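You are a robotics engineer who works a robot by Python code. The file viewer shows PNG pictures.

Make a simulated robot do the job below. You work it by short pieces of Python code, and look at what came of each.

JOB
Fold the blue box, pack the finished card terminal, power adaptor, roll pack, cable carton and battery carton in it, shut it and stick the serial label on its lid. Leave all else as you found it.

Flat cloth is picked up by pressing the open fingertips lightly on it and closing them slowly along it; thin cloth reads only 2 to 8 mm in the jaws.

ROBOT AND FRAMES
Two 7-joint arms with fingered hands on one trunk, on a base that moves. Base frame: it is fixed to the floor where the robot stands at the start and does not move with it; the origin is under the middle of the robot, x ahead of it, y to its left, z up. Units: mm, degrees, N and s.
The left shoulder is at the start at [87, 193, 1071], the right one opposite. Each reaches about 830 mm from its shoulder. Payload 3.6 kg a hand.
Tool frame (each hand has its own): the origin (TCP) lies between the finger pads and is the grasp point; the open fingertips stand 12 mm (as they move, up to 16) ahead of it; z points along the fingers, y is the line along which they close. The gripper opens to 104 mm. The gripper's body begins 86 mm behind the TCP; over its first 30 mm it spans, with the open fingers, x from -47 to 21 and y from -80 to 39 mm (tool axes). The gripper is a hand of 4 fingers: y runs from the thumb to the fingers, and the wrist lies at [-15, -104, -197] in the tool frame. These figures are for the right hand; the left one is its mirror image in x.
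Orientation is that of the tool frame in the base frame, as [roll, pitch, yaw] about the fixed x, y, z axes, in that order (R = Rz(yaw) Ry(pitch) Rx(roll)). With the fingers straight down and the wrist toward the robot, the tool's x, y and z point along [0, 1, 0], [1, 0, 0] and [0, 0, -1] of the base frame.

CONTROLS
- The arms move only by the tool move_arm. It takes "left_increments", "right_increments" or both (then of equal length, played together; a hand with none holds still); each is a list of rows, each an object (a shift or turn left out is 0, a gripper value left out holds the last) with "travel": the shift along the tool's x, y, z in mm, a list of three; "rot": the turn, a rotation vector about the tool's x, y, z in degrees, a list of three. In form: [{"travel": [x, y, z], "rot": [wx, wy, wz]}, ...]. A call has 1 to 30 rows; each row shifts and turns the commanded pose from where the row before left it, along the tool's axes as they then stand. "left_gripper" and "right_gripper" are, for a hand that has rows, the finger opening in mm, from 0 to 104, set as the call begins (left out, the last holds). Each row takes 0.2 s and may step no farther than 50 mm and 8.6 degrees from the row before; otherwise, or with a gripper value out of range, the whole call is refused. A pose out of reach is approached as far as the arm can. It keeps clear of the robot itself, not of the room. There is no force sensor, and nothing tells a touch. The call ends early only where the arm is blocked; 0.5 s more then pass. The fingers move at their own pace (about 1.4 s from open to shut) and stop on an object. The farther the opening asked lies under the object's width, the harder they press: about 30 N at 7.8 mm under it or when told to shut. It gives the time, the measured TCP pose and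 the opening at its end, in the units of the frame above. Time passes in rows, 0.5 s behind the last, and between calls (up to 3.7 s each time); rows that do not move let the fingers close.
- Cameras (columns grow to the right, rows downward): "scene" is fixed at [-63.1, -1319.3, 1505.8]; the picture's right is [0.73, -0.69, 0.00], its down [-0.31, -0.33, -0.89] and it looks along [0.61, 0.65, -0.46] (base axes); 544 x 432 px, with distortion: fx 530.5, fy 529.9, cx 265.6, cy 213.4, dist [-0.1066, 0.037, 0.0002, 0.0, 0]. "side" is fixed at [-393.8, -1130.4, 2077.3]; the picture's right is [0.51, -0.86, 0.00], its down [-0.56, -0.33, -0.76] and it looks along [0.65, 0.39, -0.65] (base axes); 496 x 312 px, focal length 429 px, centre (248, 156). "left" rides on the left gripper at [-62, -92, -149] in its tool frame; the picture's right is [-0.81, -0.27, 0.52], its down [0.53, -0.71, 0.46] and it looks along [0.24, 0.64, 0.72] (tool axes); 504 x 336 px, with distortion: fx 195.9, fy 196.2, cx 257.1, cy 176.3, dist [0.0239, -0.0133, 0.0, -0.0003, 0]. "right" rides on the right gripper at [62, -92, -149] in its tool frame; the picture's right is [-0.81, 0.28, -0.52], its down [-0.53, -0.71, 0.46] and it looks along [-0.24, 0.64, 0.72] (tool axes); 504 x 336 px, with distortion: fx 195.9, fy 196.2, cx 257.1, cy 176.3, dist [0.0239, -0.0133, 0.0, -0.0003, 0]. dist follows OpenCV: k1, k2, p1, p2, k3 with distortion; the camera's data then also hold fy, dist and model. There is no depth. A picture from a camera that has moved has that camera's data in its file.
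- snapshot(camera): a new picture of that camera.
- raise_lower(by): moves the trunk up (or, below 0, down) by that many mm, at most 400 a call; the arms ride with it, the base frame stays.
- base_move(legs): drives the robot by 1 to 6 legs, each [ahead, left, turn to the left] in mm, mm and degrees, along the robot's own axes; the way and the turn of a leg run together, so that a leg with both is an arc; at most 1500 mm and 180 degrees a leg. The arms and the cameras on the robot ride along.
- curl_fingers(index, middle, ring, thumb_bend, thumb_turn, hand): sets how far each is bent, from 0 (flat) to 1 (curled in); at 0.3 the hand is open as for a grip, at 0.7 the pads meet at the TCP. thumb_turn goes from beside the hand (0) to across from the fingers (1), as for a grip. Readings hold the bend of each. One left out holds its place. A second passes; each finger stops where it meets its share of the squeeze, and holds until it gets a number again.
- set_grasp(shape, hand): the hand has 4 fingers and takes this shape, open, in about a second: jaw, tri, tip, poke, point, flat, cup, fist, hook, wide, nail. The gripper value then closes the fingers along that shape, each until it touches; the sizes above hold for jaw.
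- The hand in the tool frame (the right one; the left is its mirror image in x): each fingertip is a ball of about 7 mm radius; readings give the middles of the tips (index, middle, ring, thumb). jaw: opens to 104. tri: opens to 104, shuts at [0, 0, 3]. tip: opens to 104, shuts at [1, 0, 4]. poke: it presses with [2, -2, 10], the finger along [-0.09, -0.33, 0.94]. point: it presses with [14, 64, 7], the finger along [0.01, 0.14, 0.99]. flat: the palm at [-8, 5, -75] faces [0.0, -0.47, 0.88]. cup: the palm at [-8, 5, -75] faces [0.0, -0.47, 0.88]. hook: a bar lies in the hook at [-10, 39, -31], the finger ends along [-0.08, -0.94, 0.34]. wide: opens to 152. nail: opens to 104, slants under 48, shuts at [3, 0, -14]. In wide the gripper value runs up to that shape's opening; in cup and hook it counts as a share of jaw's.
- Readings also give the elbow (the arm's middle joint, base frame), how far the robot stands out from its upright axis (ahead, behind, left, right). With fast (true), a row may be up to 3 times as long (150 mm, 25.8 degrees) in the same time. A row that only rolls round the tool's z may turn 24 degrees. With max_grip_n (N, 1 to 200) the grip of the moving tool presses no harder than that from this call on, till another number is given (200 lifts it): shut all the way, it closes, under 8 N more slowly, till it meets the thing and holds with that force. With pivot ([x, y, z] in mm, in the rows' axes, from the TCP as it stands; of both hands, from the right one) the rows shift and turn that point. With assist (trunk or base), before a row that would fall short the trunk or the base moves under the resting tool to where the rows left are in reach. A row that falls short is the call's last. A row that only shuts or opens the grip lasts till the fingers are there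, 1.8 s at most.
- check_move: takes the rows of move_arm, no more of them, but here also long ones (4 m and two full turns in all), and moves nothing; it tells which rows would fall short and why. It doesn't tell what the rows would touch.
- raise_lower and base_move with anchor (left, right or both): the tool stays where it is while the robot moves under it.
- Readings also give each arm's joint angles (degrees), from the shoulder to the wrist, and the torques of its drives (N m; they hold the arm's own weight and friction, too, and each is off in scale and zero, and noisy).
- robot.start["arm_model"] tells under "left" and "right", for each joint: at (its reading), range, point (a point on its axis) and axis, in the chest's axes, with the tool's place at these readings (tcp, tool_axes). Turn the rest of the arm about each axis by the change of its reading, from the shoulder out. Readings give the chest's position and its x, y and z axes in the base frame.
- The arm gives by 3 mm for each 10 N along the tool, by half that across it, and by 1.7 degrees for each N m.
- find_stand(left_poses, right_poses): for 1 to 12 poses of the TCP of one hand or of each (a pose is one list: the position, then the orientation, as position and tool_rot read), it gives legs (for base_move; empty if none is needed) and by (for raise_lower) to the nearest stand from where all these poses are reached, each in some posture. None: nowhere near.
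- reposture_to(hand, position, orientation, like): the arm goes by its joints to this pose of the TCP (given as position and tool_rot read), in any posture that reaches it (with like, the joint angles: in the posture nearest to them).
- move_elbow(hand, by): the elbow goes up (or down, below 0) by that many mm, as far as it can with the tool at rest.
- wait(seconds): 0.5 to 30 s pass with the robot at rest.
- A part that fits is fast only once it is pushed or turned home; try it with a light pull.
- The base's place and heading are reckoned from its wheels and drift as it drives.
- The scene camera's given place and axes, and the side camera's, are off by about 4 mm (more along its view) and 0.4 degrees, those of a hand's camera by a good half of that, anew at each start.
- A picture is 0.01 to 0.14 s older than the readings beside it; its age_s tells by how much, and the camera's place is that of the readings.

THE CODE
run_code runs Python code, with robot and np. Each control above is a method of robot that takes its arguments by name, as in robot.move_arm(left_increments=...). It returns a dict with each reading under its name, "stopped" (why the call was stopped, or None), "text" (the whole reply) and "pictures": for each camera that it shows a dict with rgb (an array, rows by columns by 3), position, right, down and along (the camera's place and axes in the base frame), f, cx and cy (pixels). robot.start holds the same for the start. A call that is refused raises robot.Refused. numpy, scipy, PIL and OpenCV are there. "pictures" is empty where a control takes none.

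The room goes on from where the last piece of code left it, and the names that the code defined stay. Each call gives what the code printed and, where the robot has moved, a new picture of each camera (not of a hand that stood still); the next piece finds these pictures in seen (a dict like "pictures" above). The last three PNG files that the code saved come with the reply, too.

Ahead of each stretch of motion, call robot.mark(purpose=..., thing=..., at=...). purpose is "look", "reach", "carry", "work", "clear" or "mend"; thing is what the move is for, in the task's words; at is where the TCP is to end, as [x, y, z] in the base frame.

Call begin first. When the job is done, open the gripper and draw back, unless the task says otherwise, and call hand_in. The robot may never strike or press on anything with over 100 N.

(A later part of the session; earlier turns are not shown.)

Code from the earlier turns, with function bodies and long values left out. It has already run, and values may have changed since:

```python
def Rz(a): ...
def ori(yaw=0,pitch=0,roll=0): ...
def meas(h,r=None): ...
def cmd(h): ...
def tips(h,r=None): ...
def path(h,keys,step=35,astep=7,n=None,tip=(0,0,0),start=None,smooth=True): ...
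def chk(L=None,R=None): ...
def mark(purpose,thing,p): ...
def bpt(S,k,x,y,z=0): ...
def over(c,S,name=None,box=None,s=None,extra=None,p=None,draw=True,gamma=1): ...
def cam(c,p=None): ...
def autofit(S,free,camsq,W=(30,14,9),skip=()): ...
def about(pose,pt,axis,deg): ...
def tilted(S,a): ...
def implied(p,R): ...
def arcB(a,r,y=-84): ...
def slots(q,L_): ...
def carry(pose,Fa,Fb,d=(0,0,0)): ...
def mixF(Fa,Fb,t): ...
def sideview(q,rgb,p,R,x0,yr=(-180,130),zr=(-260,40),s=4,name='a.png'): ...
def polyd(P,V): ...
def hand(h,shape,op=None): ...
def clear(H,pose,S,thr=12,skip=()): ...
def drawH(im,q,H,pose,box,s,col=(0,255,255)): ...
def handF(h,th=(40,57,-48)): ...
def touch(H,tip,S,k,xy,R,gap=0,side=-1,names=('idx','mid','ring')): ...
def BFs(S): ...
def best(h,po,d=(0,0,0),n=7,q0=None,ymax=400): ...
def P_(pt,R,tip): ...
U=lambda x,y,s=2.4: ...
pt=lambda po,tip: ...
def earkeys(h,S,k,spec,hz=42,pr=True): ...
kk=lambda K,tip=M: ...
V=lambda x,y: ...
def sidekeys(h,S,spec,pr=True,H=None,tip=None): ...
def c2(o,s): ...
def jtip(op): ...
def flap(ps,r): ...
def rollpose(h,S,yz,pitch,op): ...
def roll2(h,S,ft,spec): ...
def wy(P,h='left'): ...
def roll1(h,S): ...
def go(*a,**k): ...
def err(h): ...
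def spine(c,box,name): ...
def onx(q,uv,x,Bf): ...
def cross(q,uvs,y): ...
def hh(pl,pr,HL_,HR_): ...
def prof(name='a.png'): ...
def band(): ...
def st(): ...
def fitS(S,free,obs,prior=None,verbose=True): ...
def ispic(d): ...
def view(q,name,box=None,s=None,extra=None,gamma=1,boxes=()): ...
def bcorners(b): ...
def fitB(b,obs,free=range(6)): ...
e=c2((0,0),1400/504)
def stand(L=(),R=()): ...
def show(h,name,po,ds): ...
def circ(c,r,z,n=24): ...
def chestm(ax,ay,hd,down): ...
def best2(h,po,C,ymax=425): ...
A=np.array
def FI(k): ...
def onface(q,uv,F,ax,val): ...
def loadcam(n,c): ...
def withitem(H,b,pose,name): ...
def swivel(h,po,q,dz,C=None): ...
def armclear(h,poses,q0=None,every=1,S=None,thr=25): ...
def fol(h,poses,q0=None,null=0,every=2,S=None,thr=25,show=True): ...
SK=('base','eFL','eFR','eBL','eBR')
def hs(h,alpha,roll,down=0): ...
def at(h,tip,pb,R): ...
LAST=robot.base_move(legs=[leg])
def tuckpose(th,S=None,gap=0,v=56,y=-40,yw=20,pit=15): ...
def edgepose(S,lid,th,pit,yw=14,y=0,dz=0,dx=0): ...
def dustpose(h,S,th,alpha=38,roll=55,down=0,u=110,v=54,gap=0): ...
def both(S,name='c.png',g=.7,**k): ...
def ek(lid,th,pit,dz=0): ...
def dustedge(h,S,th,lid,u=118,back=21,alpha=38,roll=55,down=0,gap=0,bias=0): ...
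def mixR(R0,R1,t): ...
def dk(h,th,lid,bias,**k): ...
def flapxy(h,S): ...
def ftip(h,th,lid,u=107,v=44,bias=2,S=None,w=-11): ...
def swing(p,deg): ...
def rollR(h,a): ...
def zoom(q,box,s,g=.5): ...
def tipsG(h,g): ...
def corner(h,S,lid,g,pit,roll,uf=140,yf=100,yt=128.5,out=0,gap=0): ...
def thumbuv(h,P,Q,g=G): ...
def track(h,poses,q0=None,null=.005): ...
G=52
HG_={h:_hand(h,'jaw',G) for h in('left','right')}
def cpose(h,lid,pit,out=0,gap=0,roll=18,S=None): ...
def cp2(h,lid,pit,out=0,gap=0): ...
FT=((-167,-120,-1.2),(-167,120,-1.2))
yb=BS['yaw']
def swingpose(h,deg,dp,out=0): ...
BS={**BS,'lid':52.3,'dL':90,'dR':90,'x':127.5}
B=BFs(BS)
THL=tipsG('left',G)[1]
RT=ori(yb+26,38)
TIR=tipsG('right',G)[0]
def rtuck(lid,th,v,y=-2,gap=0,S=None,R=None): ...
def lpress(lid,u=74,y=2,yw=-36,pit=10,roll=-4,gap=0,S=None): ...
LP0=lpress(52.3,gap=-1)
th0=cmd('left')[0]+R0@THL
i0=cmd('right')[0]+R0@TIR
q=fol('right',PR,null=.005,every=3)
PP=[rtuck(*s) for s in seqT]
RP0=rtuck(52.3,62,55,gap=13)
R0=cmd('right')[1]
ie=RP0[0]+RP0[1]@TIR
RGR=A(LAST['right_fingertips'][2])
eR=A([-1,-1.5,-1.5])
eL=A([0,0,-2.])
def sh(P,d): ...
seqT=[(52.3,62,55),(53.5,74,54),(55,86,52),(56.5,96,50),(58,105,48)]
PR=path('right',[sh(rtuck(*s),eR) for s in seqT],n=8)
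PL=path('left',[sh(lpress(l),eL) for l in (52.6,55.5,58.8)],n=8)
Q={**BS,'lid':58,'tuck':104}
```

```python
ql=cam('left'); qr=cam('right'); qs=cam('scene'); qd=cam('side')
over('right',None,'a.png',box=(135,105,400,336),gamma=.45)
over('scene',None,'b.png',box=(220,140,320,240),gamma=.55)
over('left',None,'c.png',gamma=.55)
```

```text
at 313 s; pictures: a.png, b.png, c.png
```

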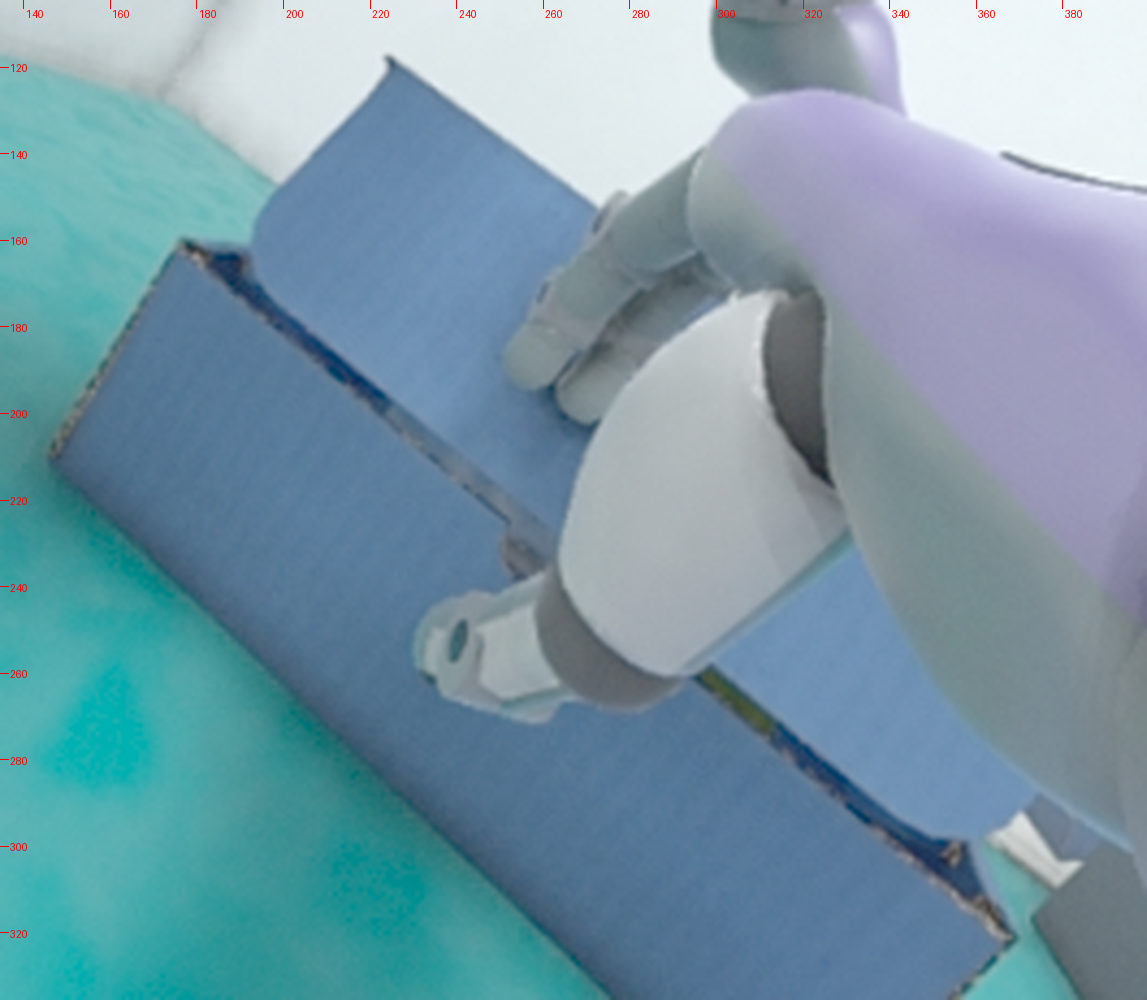

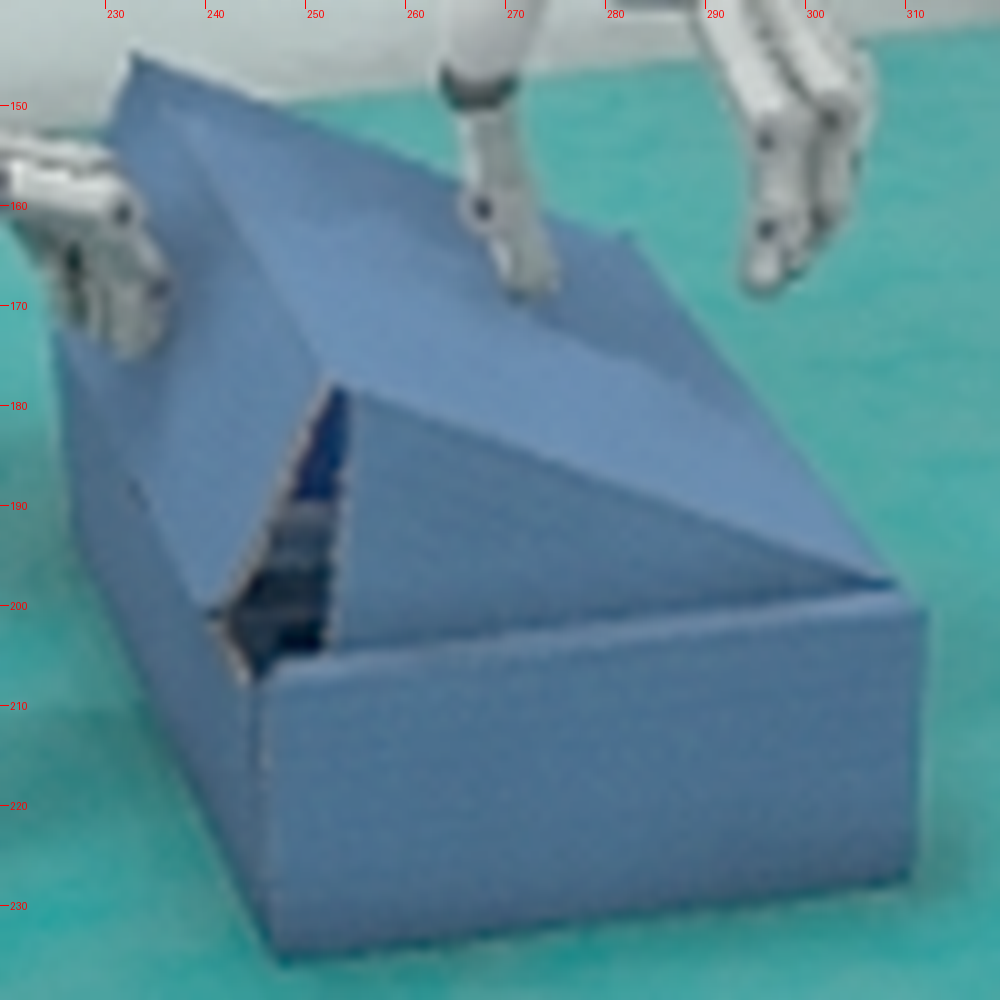

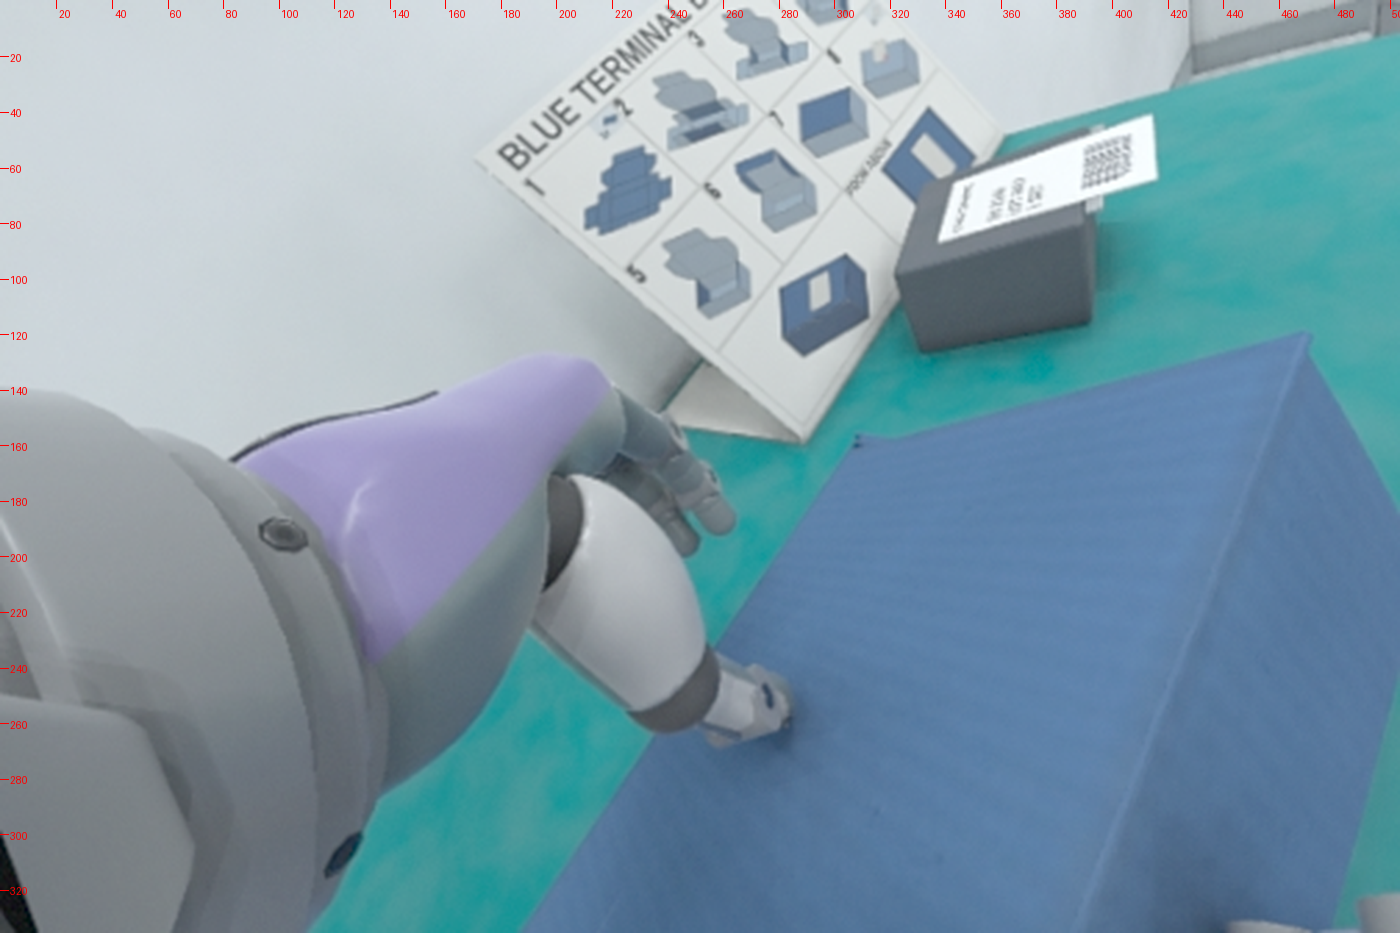

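```python
b_=c2((135,105),4.329); s2=c2((220,140),10)
TEo=((412,-100,-2.5),(412,100,-2.5))
obs=[(qr,'lid',(335.5,122,-2.5),b_(388,57)),(qr,'tuck',TEo,b_(300,323)),(qr,'tuck',TEo,b_(480,472)),(qr,'tuck',TEo,b_(850,785)),(qr,'F',(-167,131,-1.2),b_(182,246)),(qr,'F',(-167,-131,-1.2),b_(1008,935)),(qr,'F',FT,b_(450,470)),(qr,'F',FT,b_(800,768)),(qr,'base',(-89,133,-2),b_(50,457)),(qr,'base',((-89,-100,-2),(-89,100,-2)),b_(500,893)),
(qs,'SR',(-88,-133,-2),s2(277,963)),(qs,'SR',(88,-133,-2),s2(912,880)),(qs,'SR',(88,-214,-2),s2(928,610)),(qs,'lid',(335.5,122,-2.5),s2(135,52)),(qs,'lid',(335.5,-122,-2),s2(335,377)),(qs,'tuck',(412,-100,-1.2),s2(210,609)),(qs,'F',(-167,-131,-1.2),s2(247,680)),
(ql,'lid',(335.5,-122,-2.5),e(1308,333)),(ql,'lid',((335.5,-100,-2.5),(335.5,100,-2.5)),e(1140,740)),(ql,'lid',((167,-100,-2.5),(167,100,-2.5)),e(600,815))]
S10=fitS({**BS,'lid':61,'tuck':97},['x','y','z','yaw','B','lid','tuck','F'],obs)
B10=BFs(S10)
for nm,p in(('tuck tip outer',bpt(S10,'tuck',412,0,-2.5)),('wall top inner',bpt(S10,'F',-167,0,0)),('tuck hinge',bpt(S10,'tuck',335.5,0,0)),('lid hinge',bpt(S10,'lid',167,0,0)),('ring',tips('right')[2]),('L thumb',tips('left')[3])): print(nm,np.round(B10.l(p),1))
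print(clear(HG_['right'],meas('right'),S10,thr=12,skip=SK),clear(HG_['left'],meas('left'),S10,thr=12,skip=SK))
over('right',S10,'a.png',box=(135,105,400,336),gamma=.45)
over('scene',S10,'b.png',box=(220,140,320,240),gamma=.55)
```

```text
{'x': 129.0, 'y': -21.5, 'z': -1.6, 'yaw': -5.3, 'B': 92.4, 'lid': 61.0, 'tuck': 95.5, 'F': 85.7} res [1.4, -1.4, 0.4, 0.7, 0.3, -0.4, -1.1, -1.4, 0.1, -0.3, -0.5, -0.3, 0.3, -0.1, -0.4, 0.5, 0.8, 0.6, 0.5, 0.2, 0.7, -0.2, 0.1, 0.4, -0.3, 1.0, -0.4, 0.7, -0.2, -0.7, 0.3, -0.7]
tuck tip outer [-97.4  -0.   83.8]
wall top inner [-92.5   0.   78.7]
tuck hinge [-67.5  -0.  154.3]
lid hinge [83.1 -0.  78.8]
ring [-90.5  -2.6 122.2]
L thumb [ 21.    5.4 125.9]
['idx-tuck 7@381,29', 'mid-tuck 0@379,14', 'ring-tuck -7@376,-1'] ['thumb-lid 2@241,4']
at 313 s; pictures: a.png, b.png
```

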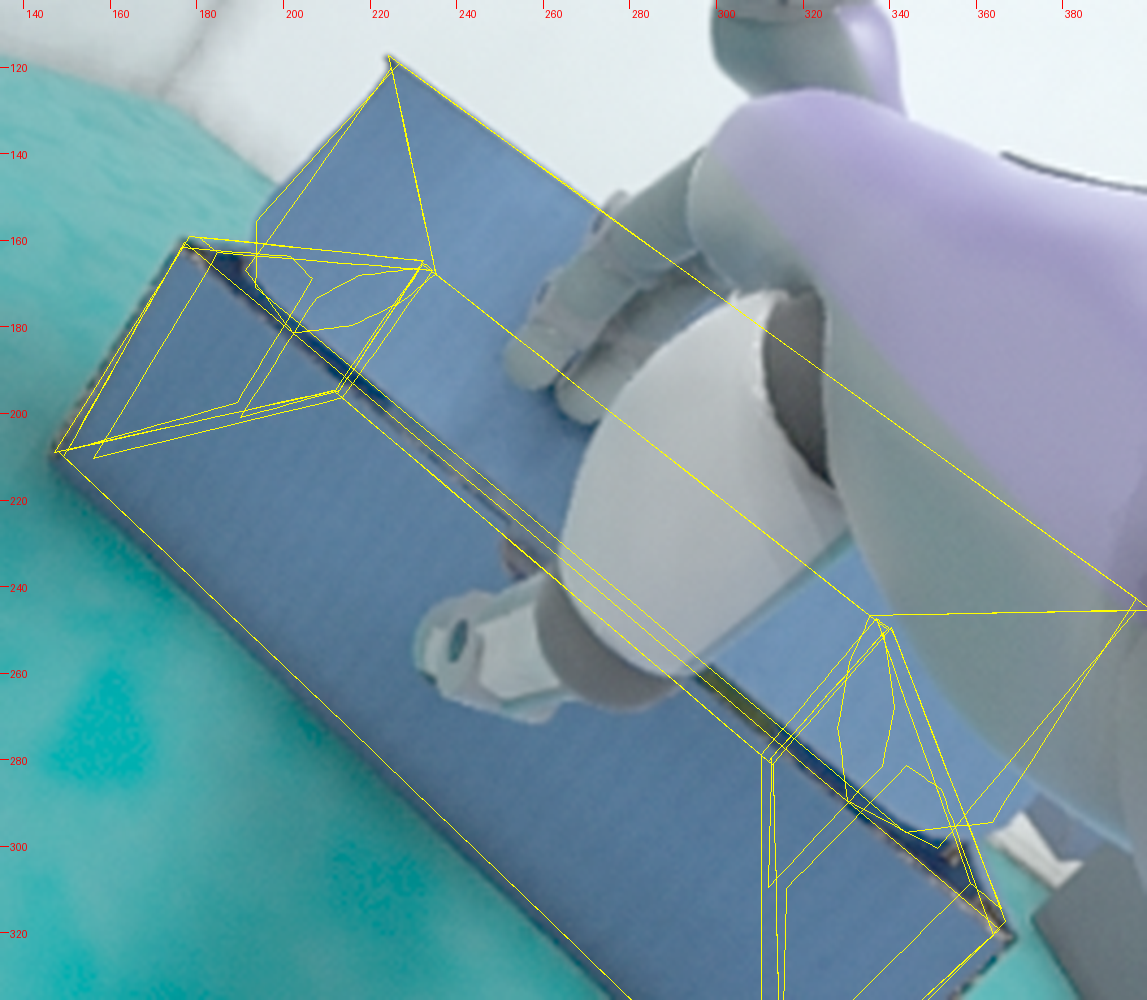

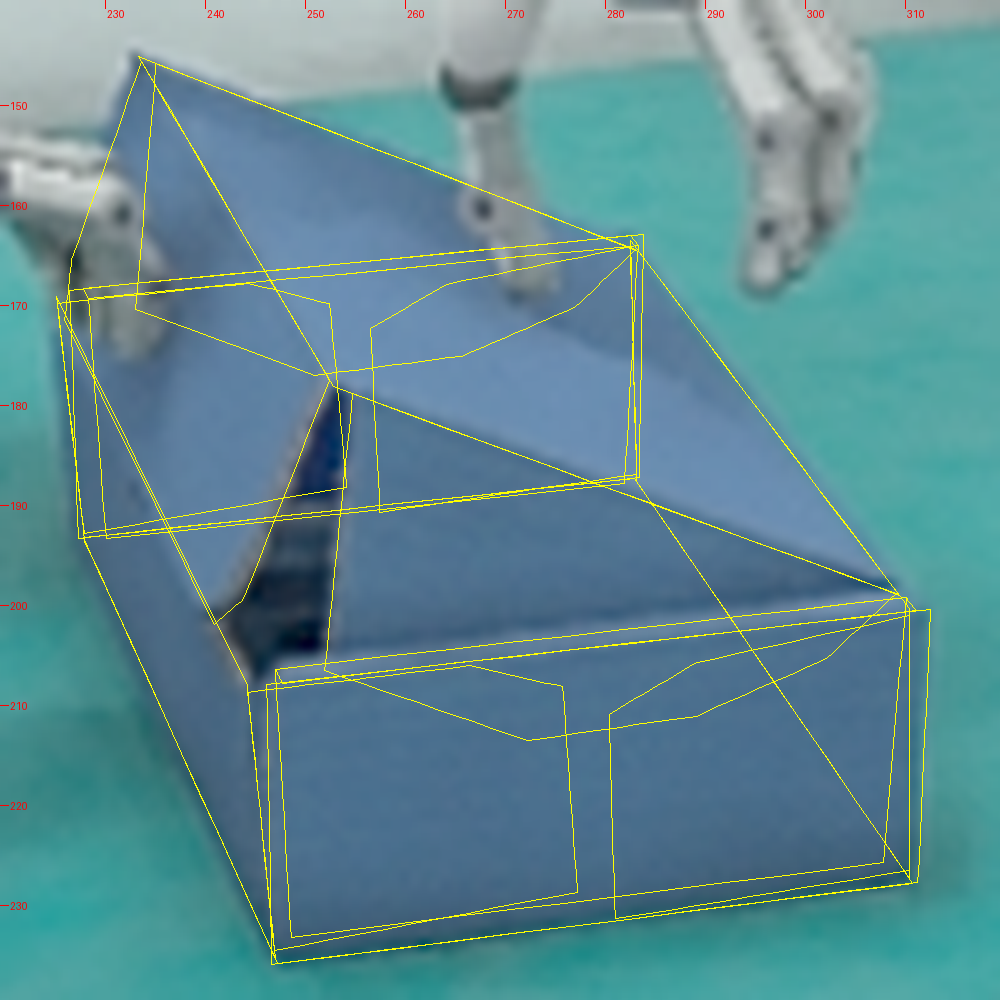

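```python
BS={**S10}; B=BFs({**BS,'z':0}); yb=BS['yaw']; AX=Rz(yb)@A([1,0,0.]); AY=Rz(yb)@A([0,1,0.])
p,R=cmd('right'); PR=[(p+AX*4,R),(p+AX*8,R)]
mark('work','blue box tuck flap',PR[-1][0])
r=go(R=PR)
Q={**BS,'tuck':105,'lid':60.5}
over('right',Q,'a.png',box=(135,105,400,336),gamma=.45,draw=False)
over('scene',Q,'b.png',box=(220,140,320,240),gamma=.55)
```

```text
t 313.6 stopped: None
  left T [176.  -39.8 134.5] err [0.  1.  0.4] 0.2 q [64, 14, -50, 59, 66, -50, -23] elb [-179.  166.  313.] open 52.3
     tips [[197.6, -65.5, 136.0], [209.7, -54.0, 135.9], [219.4, -41.0, 138.1], [151.1, -17.7, 125.8]]
  right T [ 13.3   0.  101.1] err [-2.3  1.6  2.5] 0.6 q [15, 10, -49, 104, -47, -44, 60] elb [-326. -331.  170.] open 52.4
     tips [[37.5, 15.7, 118.7], [43.7, -0.4, 118.8], [46.6, -16.7, 121.3], [-9.2, -8.7, 77.3]]
at 314 s; pictures: scene, right, side, a.png, b.png
```

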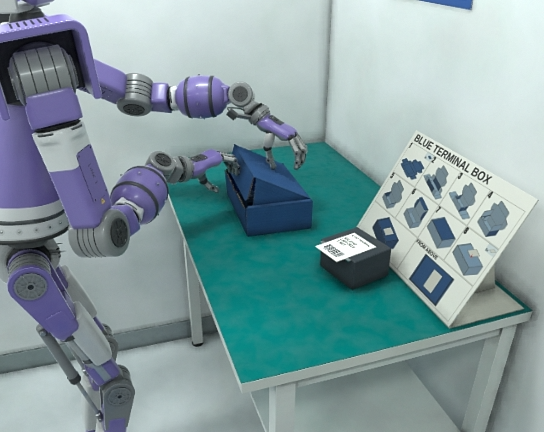

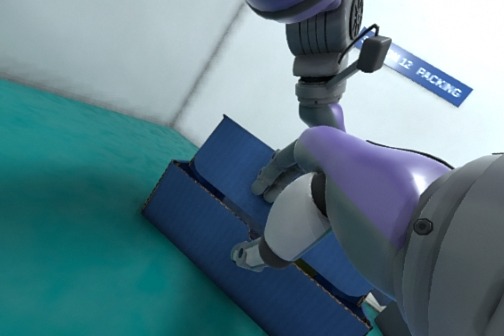

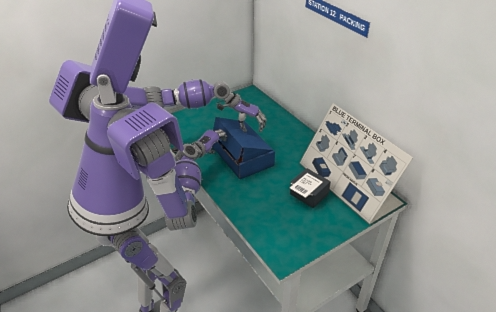

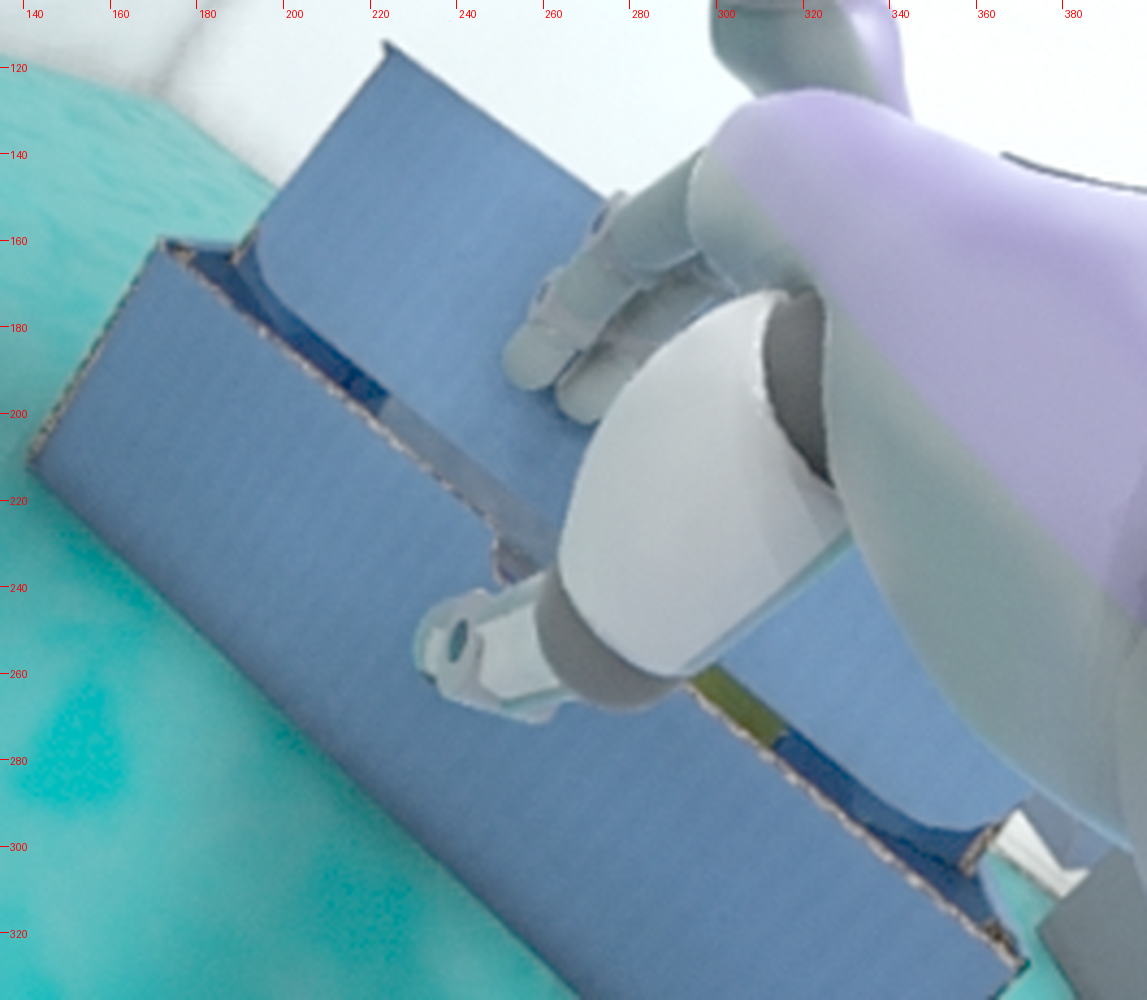

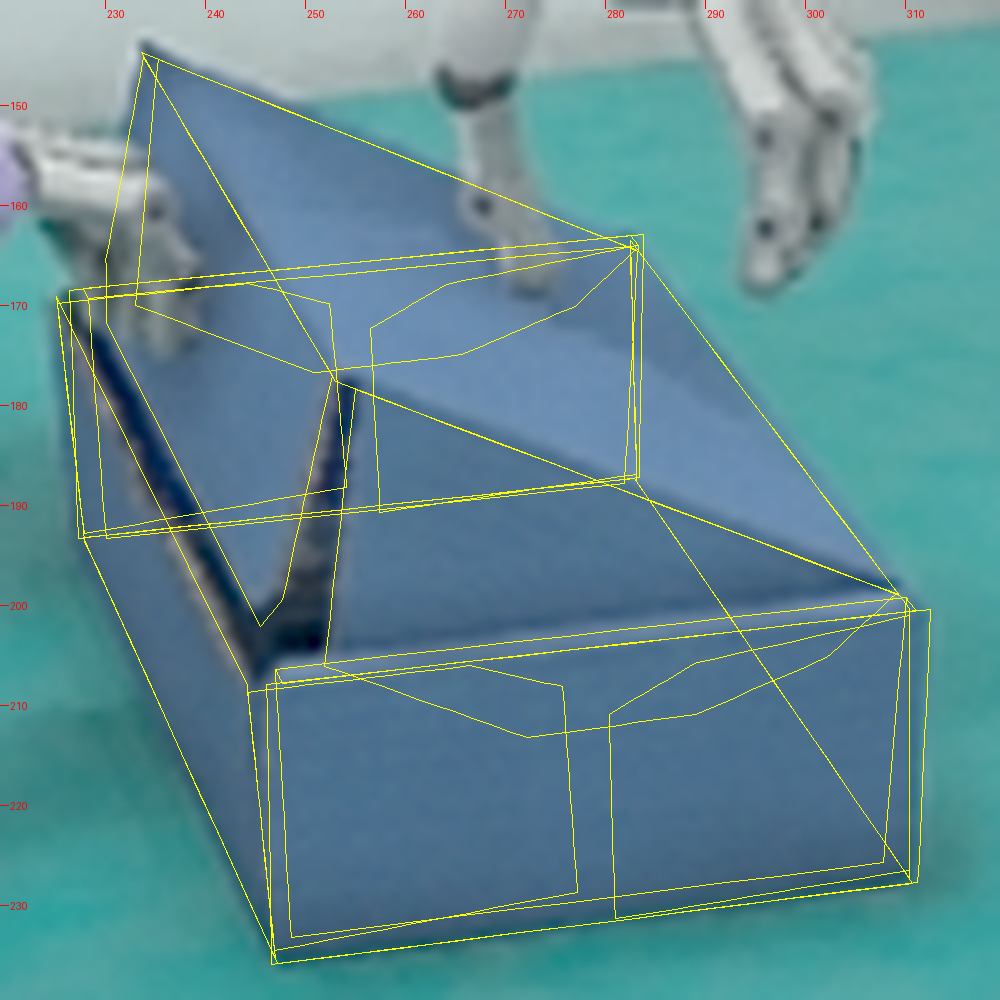

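```python
HG=bpt(BS,'lid',167,0)
def sw(h,tip,deg,d=(0,0,0)):
    p,R=cmd(h); return (swing(p+R@tip,deg)+A(d)-R@tip,R)
PL=[sw('left',THL,d) for d in (3.5,6.5,9,11,13,15)]
PR=[sw('right',RGR,3,-AX*.5),sw('right',RGR,5.5,-AX*1.5),sw('right',RGR,7.5,-AX*3),sw('right',RGR,7.5,-AX*10+A([0,0,1])),sw('right',RGR,7.5,-AX*20-AY*8+A([0,0,4])),sw('right',RGR,7.5,-AX*28-AY*22+A([0,0,9]))]
for a,b in zip(PL,PR): print(np.round(B.l(a[0]+a[1]@THL)),np.round(B.l(b[0]+b[1]@RGR)),clear(HG_['right'],b,BS,thr=10,skip=SK+('tuck',)))
mark('work','blue box lid',PL[-1][0])
r=go(L=PL,R=PR)
Q={**BS,'tuck':97,'lid':74}
both(Q,g=.55)
over('scene',Q,'b.png',box=(220,140,320,240),gamma=.55)
```

```text
[ 20.   3. 119.] [-81.  -3. 111.] []
[ 18.   3. 116.] [-83.  -3. 104.] []
[ 16.   3. 113.] [-85.  -3.  98.] ['idx-F 5@-181,28', 'mid-F 6@-181,13', 'ring-F 9@-180,-2']
[ 15.   3. 110.] [-92.  -3.  99.] ['idx-F 9@-183,28', 'mid-F 6@-182,13', 'ring-F 7@-182,-2']
[ 14.   3. 108.] [-102.  -11.  102.] ['ring-F 10@-185,-10']
[ 13.   3. 106.] [-110.  -25.  107.] []
t 315.2 stopped: None
  left T [167.9 -38.1 120. ] err [1.2 1.8 3.2] 0.3 q [62, 15, -52, 60, 66, -48, -22] elb [-186.  171.  304.] open 51.4
     tips [[189.5, -63.9, 121.5], [201.6, -52.4, 121.4], [211.4, -39.4, 123.6], [143.3, -17.6, 110.7]]
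  right T [-17.8 -20.4  87.2] err [0.4 0.1 1. ] 0.4 q [10, 14, -50, 108, -51, -44, 63] elb [-352. -355.  172.] open 52.7
     tips [[6.4, -4.7, 104.7], [12.7, -20.8, 104.7], [17.2, -38.0, 107.6], [-40.4, -29.3, 63.6]]
at 315 s; pictures: scene, right, left, side, c.png, b.png
```

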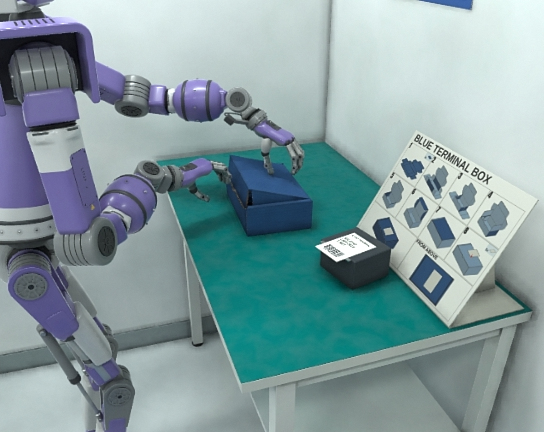

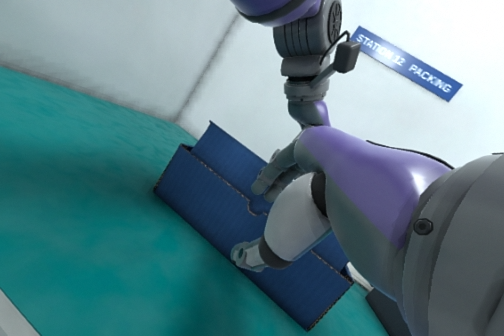

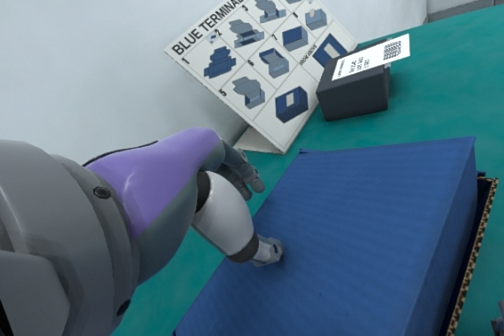

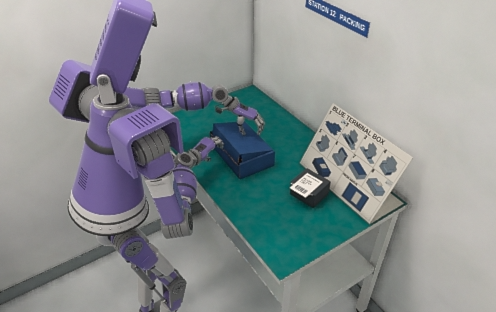

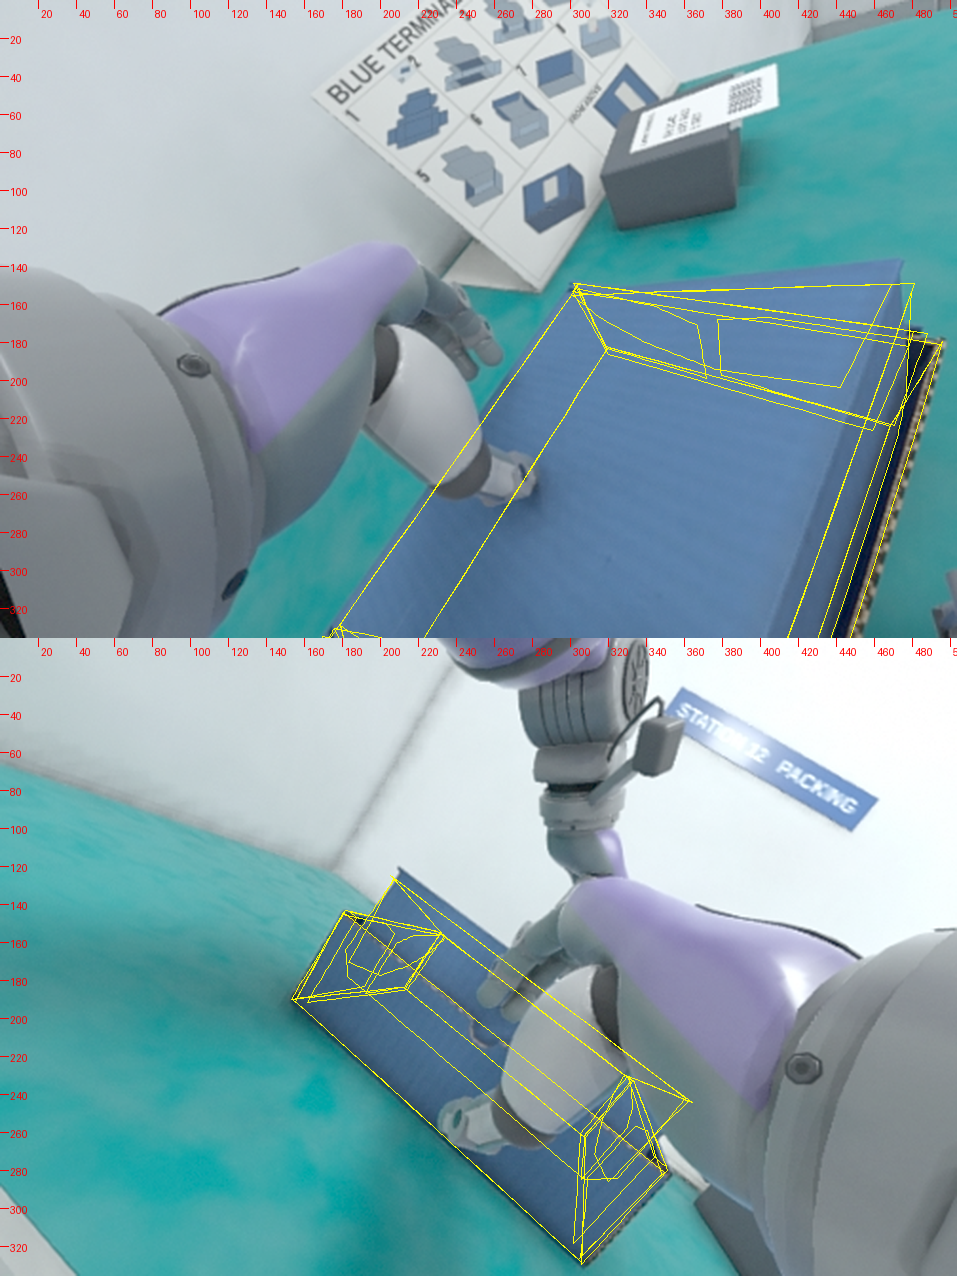

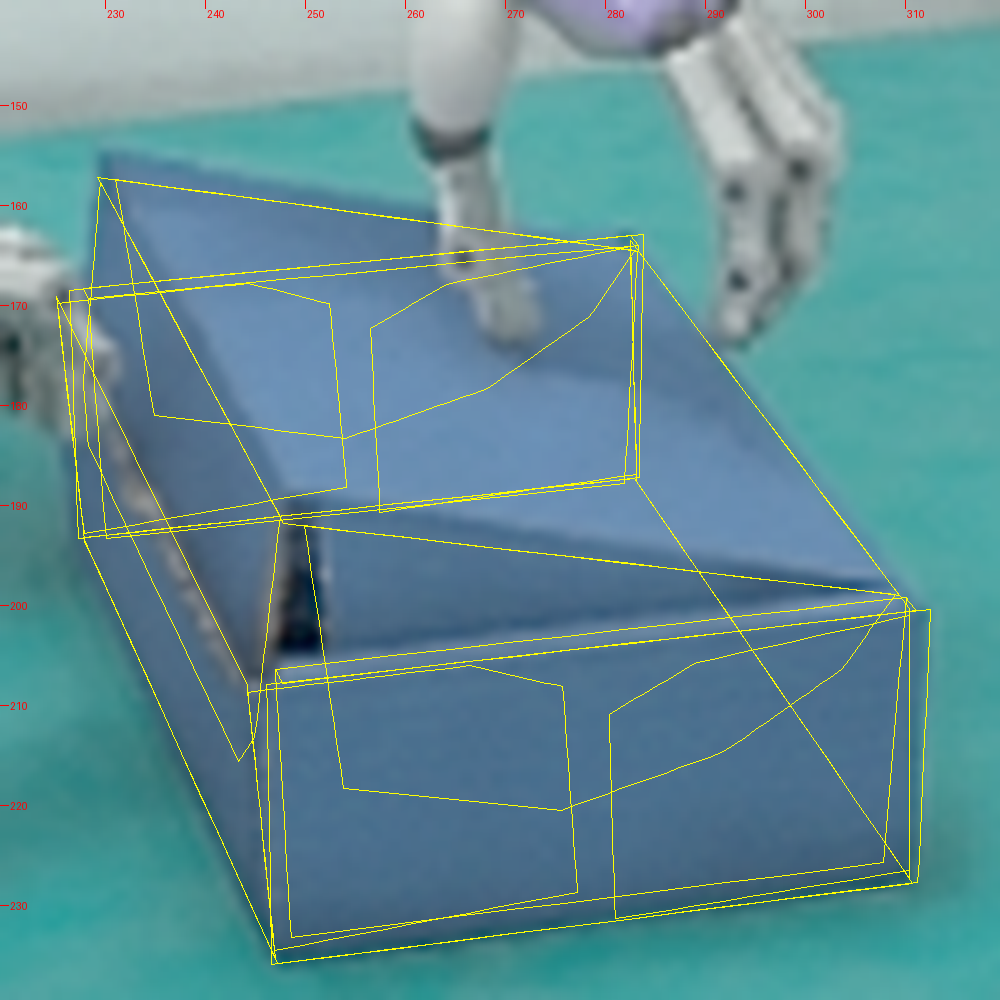

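```python
p,R=cmd('left'); t0=p+R@THL; print(np.round(B.l(t0),1))
tgt=B.w([10.5,3,84])
PL=[(t0+(tgt-t0)*f-R@THL,R) for f in (.25,.5,.72,.88,1)]
mark('work','blue box lid',PL[-1][0])
r=go(L=PL)
Q={**BS,'tuck':90,'lid':87.6}
both(Q,g=.55)
over('scene',Q,'b.png',box=(220,140,320,240),gamma=.55,draw=False)
```

```text
[ 12.8   3.2 105.6]
t 316.7 stopped: None
  left T [165.3 -40.6  97.6] err [ 0.9 -0.7  2.3] 0.3 q [61, 14, -52, 58, 67, -46, -25] elb [-192.  164.  298.] open 54.0
     tips [[186.9, -66.3, 99.1], [199.0, -54.8, 99.0], [208.8, -41.8, 101.1], [137.8, -19.4, 88.2]]
  right T [-16.7 -19.   88.9] err [1.5 1.6 2.7] 0.4 q [10, 14, -50, 108, -51, -44, 63] elb [-352. -355.  172.] open 52.7
     tips [[7.5, -3.2, 106.4], [13.8, -19.3, 106.5], [17.5, -34.4, 109.7], [-39.3, -27.8, 65.2]]
at 317 s; pictures: scene, left, side, c.png, b.png
```

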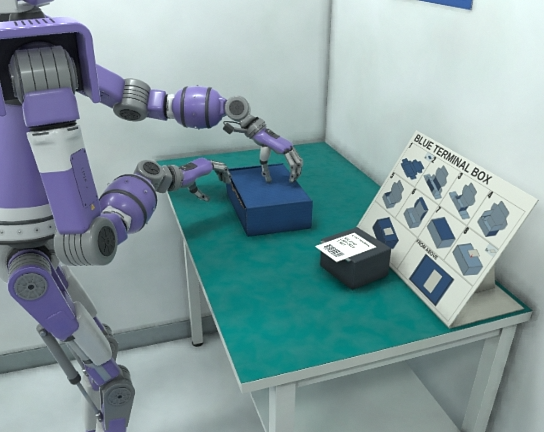

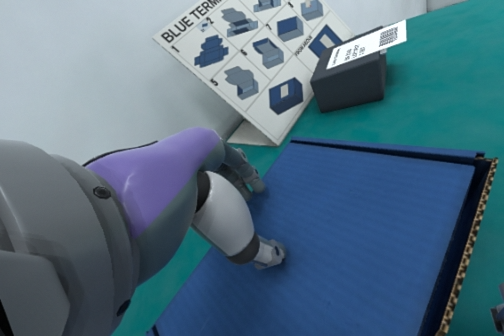

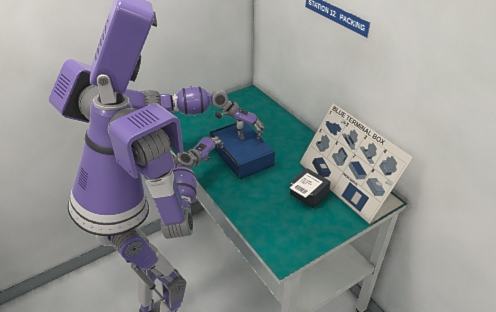

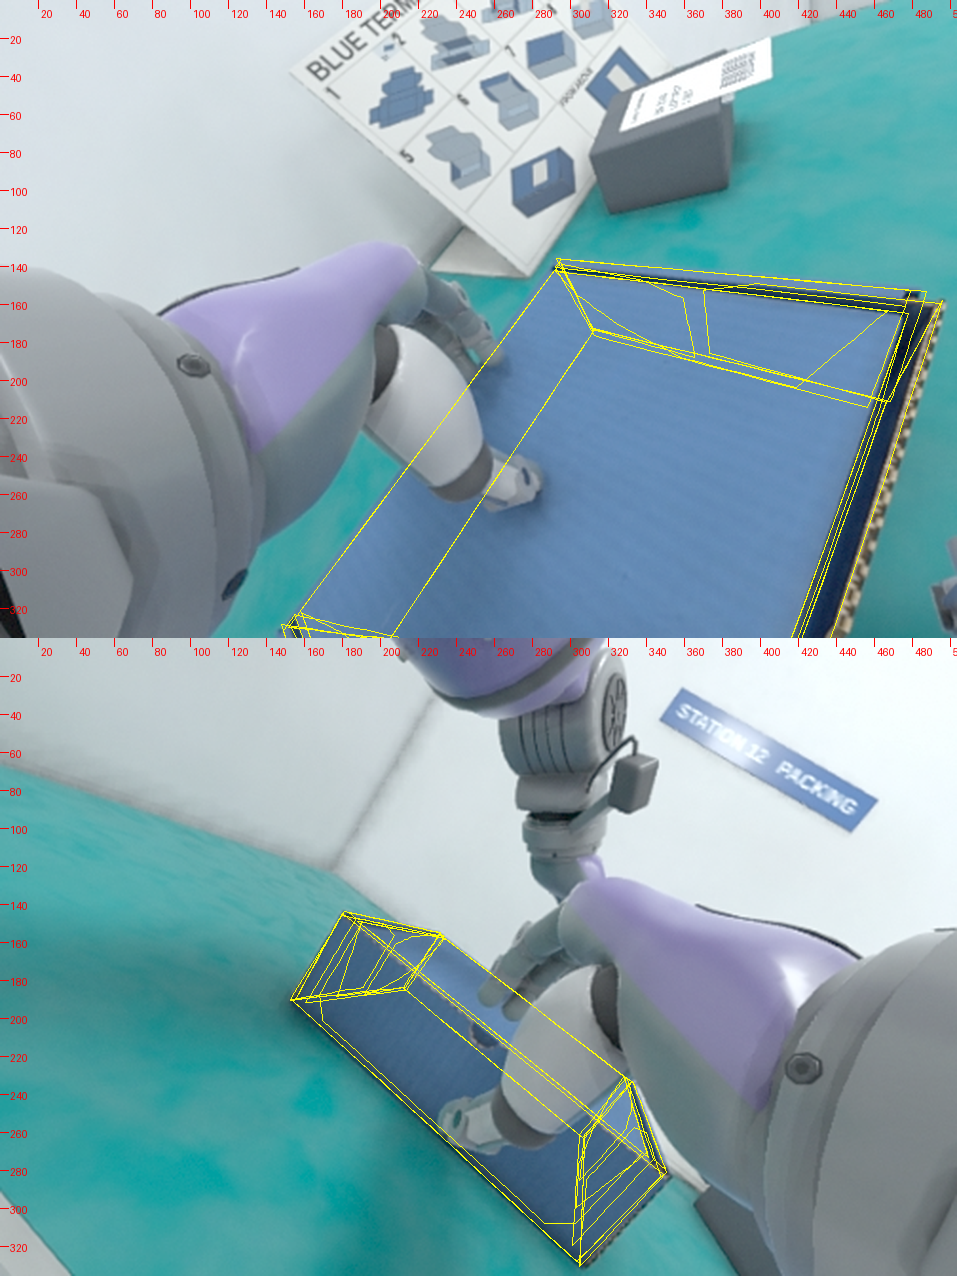

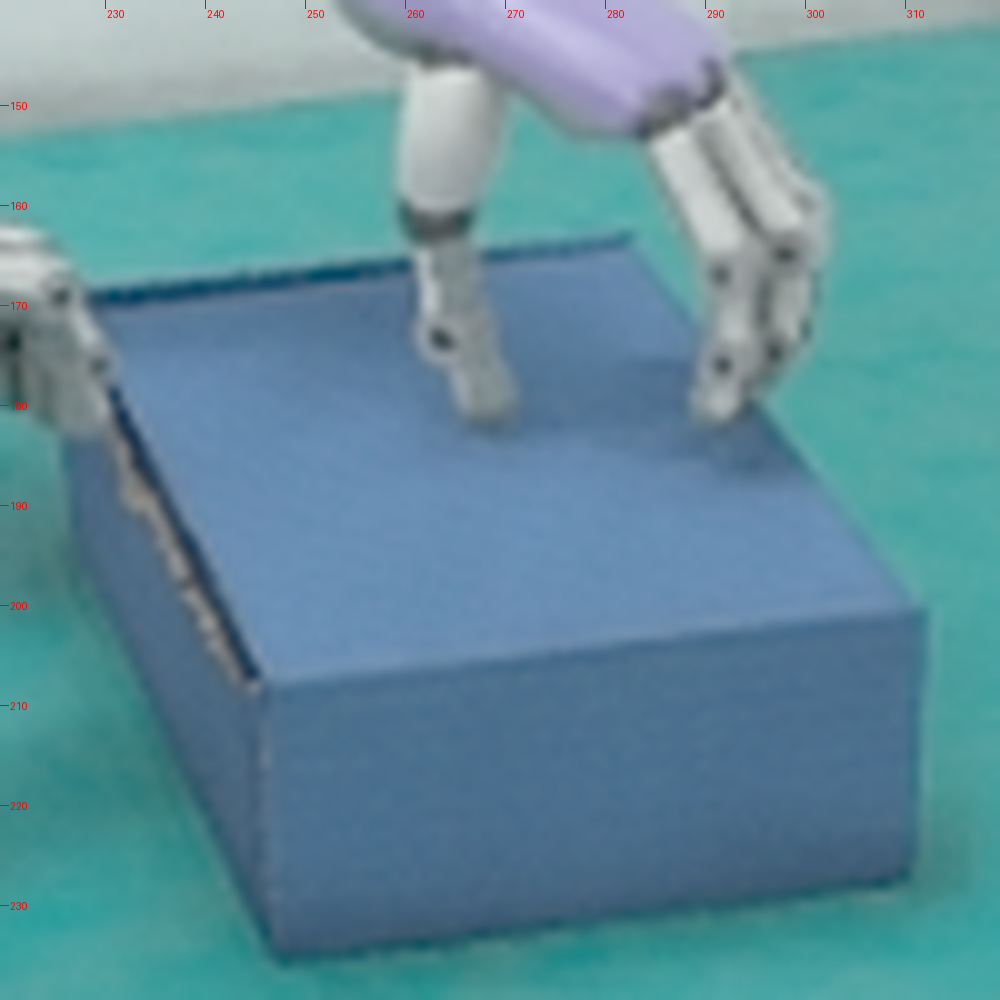

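```python
R1=ori(yb+24,42)
keys=[(B.w([-110,-30,84]),mixR(RT,R1,.6)),(B.w([-105,-32,67]),R1),(B.w([-91.5,-32,65]),R1)]
PR=path('right',keys,tip=RGR,step=14)
Q={**BS,'tuck':90,'lid':87.6}
for b in PR: print(np.round(B.l(b[0]+b[1]@RGR)),clear(HG_['right'],b,Q,thr=12,skip=SK+('tuck',)))
fol('right',PR,null=.005,show=False)
mark('work','blue box front wall',PR[-1][0])
r=go(R=PR)
print(np.round([B.l(p) for p in tips('right')],1))
both(Q,g=.55,draw=False)
over('scene',Q,'b.png',box=(220,140,320,240),gamma=.55,draw=False)
```

```text
[-110.  -28.   96.] ['ring-F 9@-180,-27']
[-110.  -30.   85.] ['mid-F 11@-170,-14', 'ring-F 4@-170,-29']
[-108.  -31.   73.] ['mid-F 10@-158,-15', 'ring-F 3@-157,-31']
[-103.  -32.   66.] ['mid-F 5@-151,-16', 'ring-F -1@-150,-31', 'ring-lid 11@355,-35', 'thumb-table 11']
[-91. -32.  65.] ['idx-F 1@-149,-0', 'mid-F -6@-149,-16', 'ring-F -10@-163,-34', 'mid-lid 6@351,-18', 'ring-lid -0@344,-34', 'thumb-table 10']
  max |elbow y| 352 end [9, 11, -47, 94, -70, -36, 82] [-360. -339.  170.]
t 318.2 stopped: None
  left T [163.3 -39.3  96.8] err [-1.1  0.6  1.5] 0.3 q [60, 14, -52, 58, 67, -46, -25] elb [-192.  164.  298.] open 52.2
     tips [[184.9, -65.0, 98.3], [197.0, -53.5, 98.2], [206.8, -40.4, 100.3], [138.4, -17.2, 89.7]]
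  right T [  0.7 -26.1  45.2] err [-1.2  1.3  2.7] 0.0 q [8, 10, -46, 95, -70, -36, 80] elb [-361. -337.  169.] open 52.9
     tips [[24.3, -11.6, 64.5], [29.9, -27.9, 64.6], [31.2, -44.8, 66.8], [-20.7, -33.6, 20.0]]
[[-105.2    0.2   64.5]
 [ -98.   -15.5   64.6]
 [ -95.2  -32.2   66.8]
 [-148.   -25.9   20. ]]
at 318 s; pictures: scene, right, side, c.png, b.png
```

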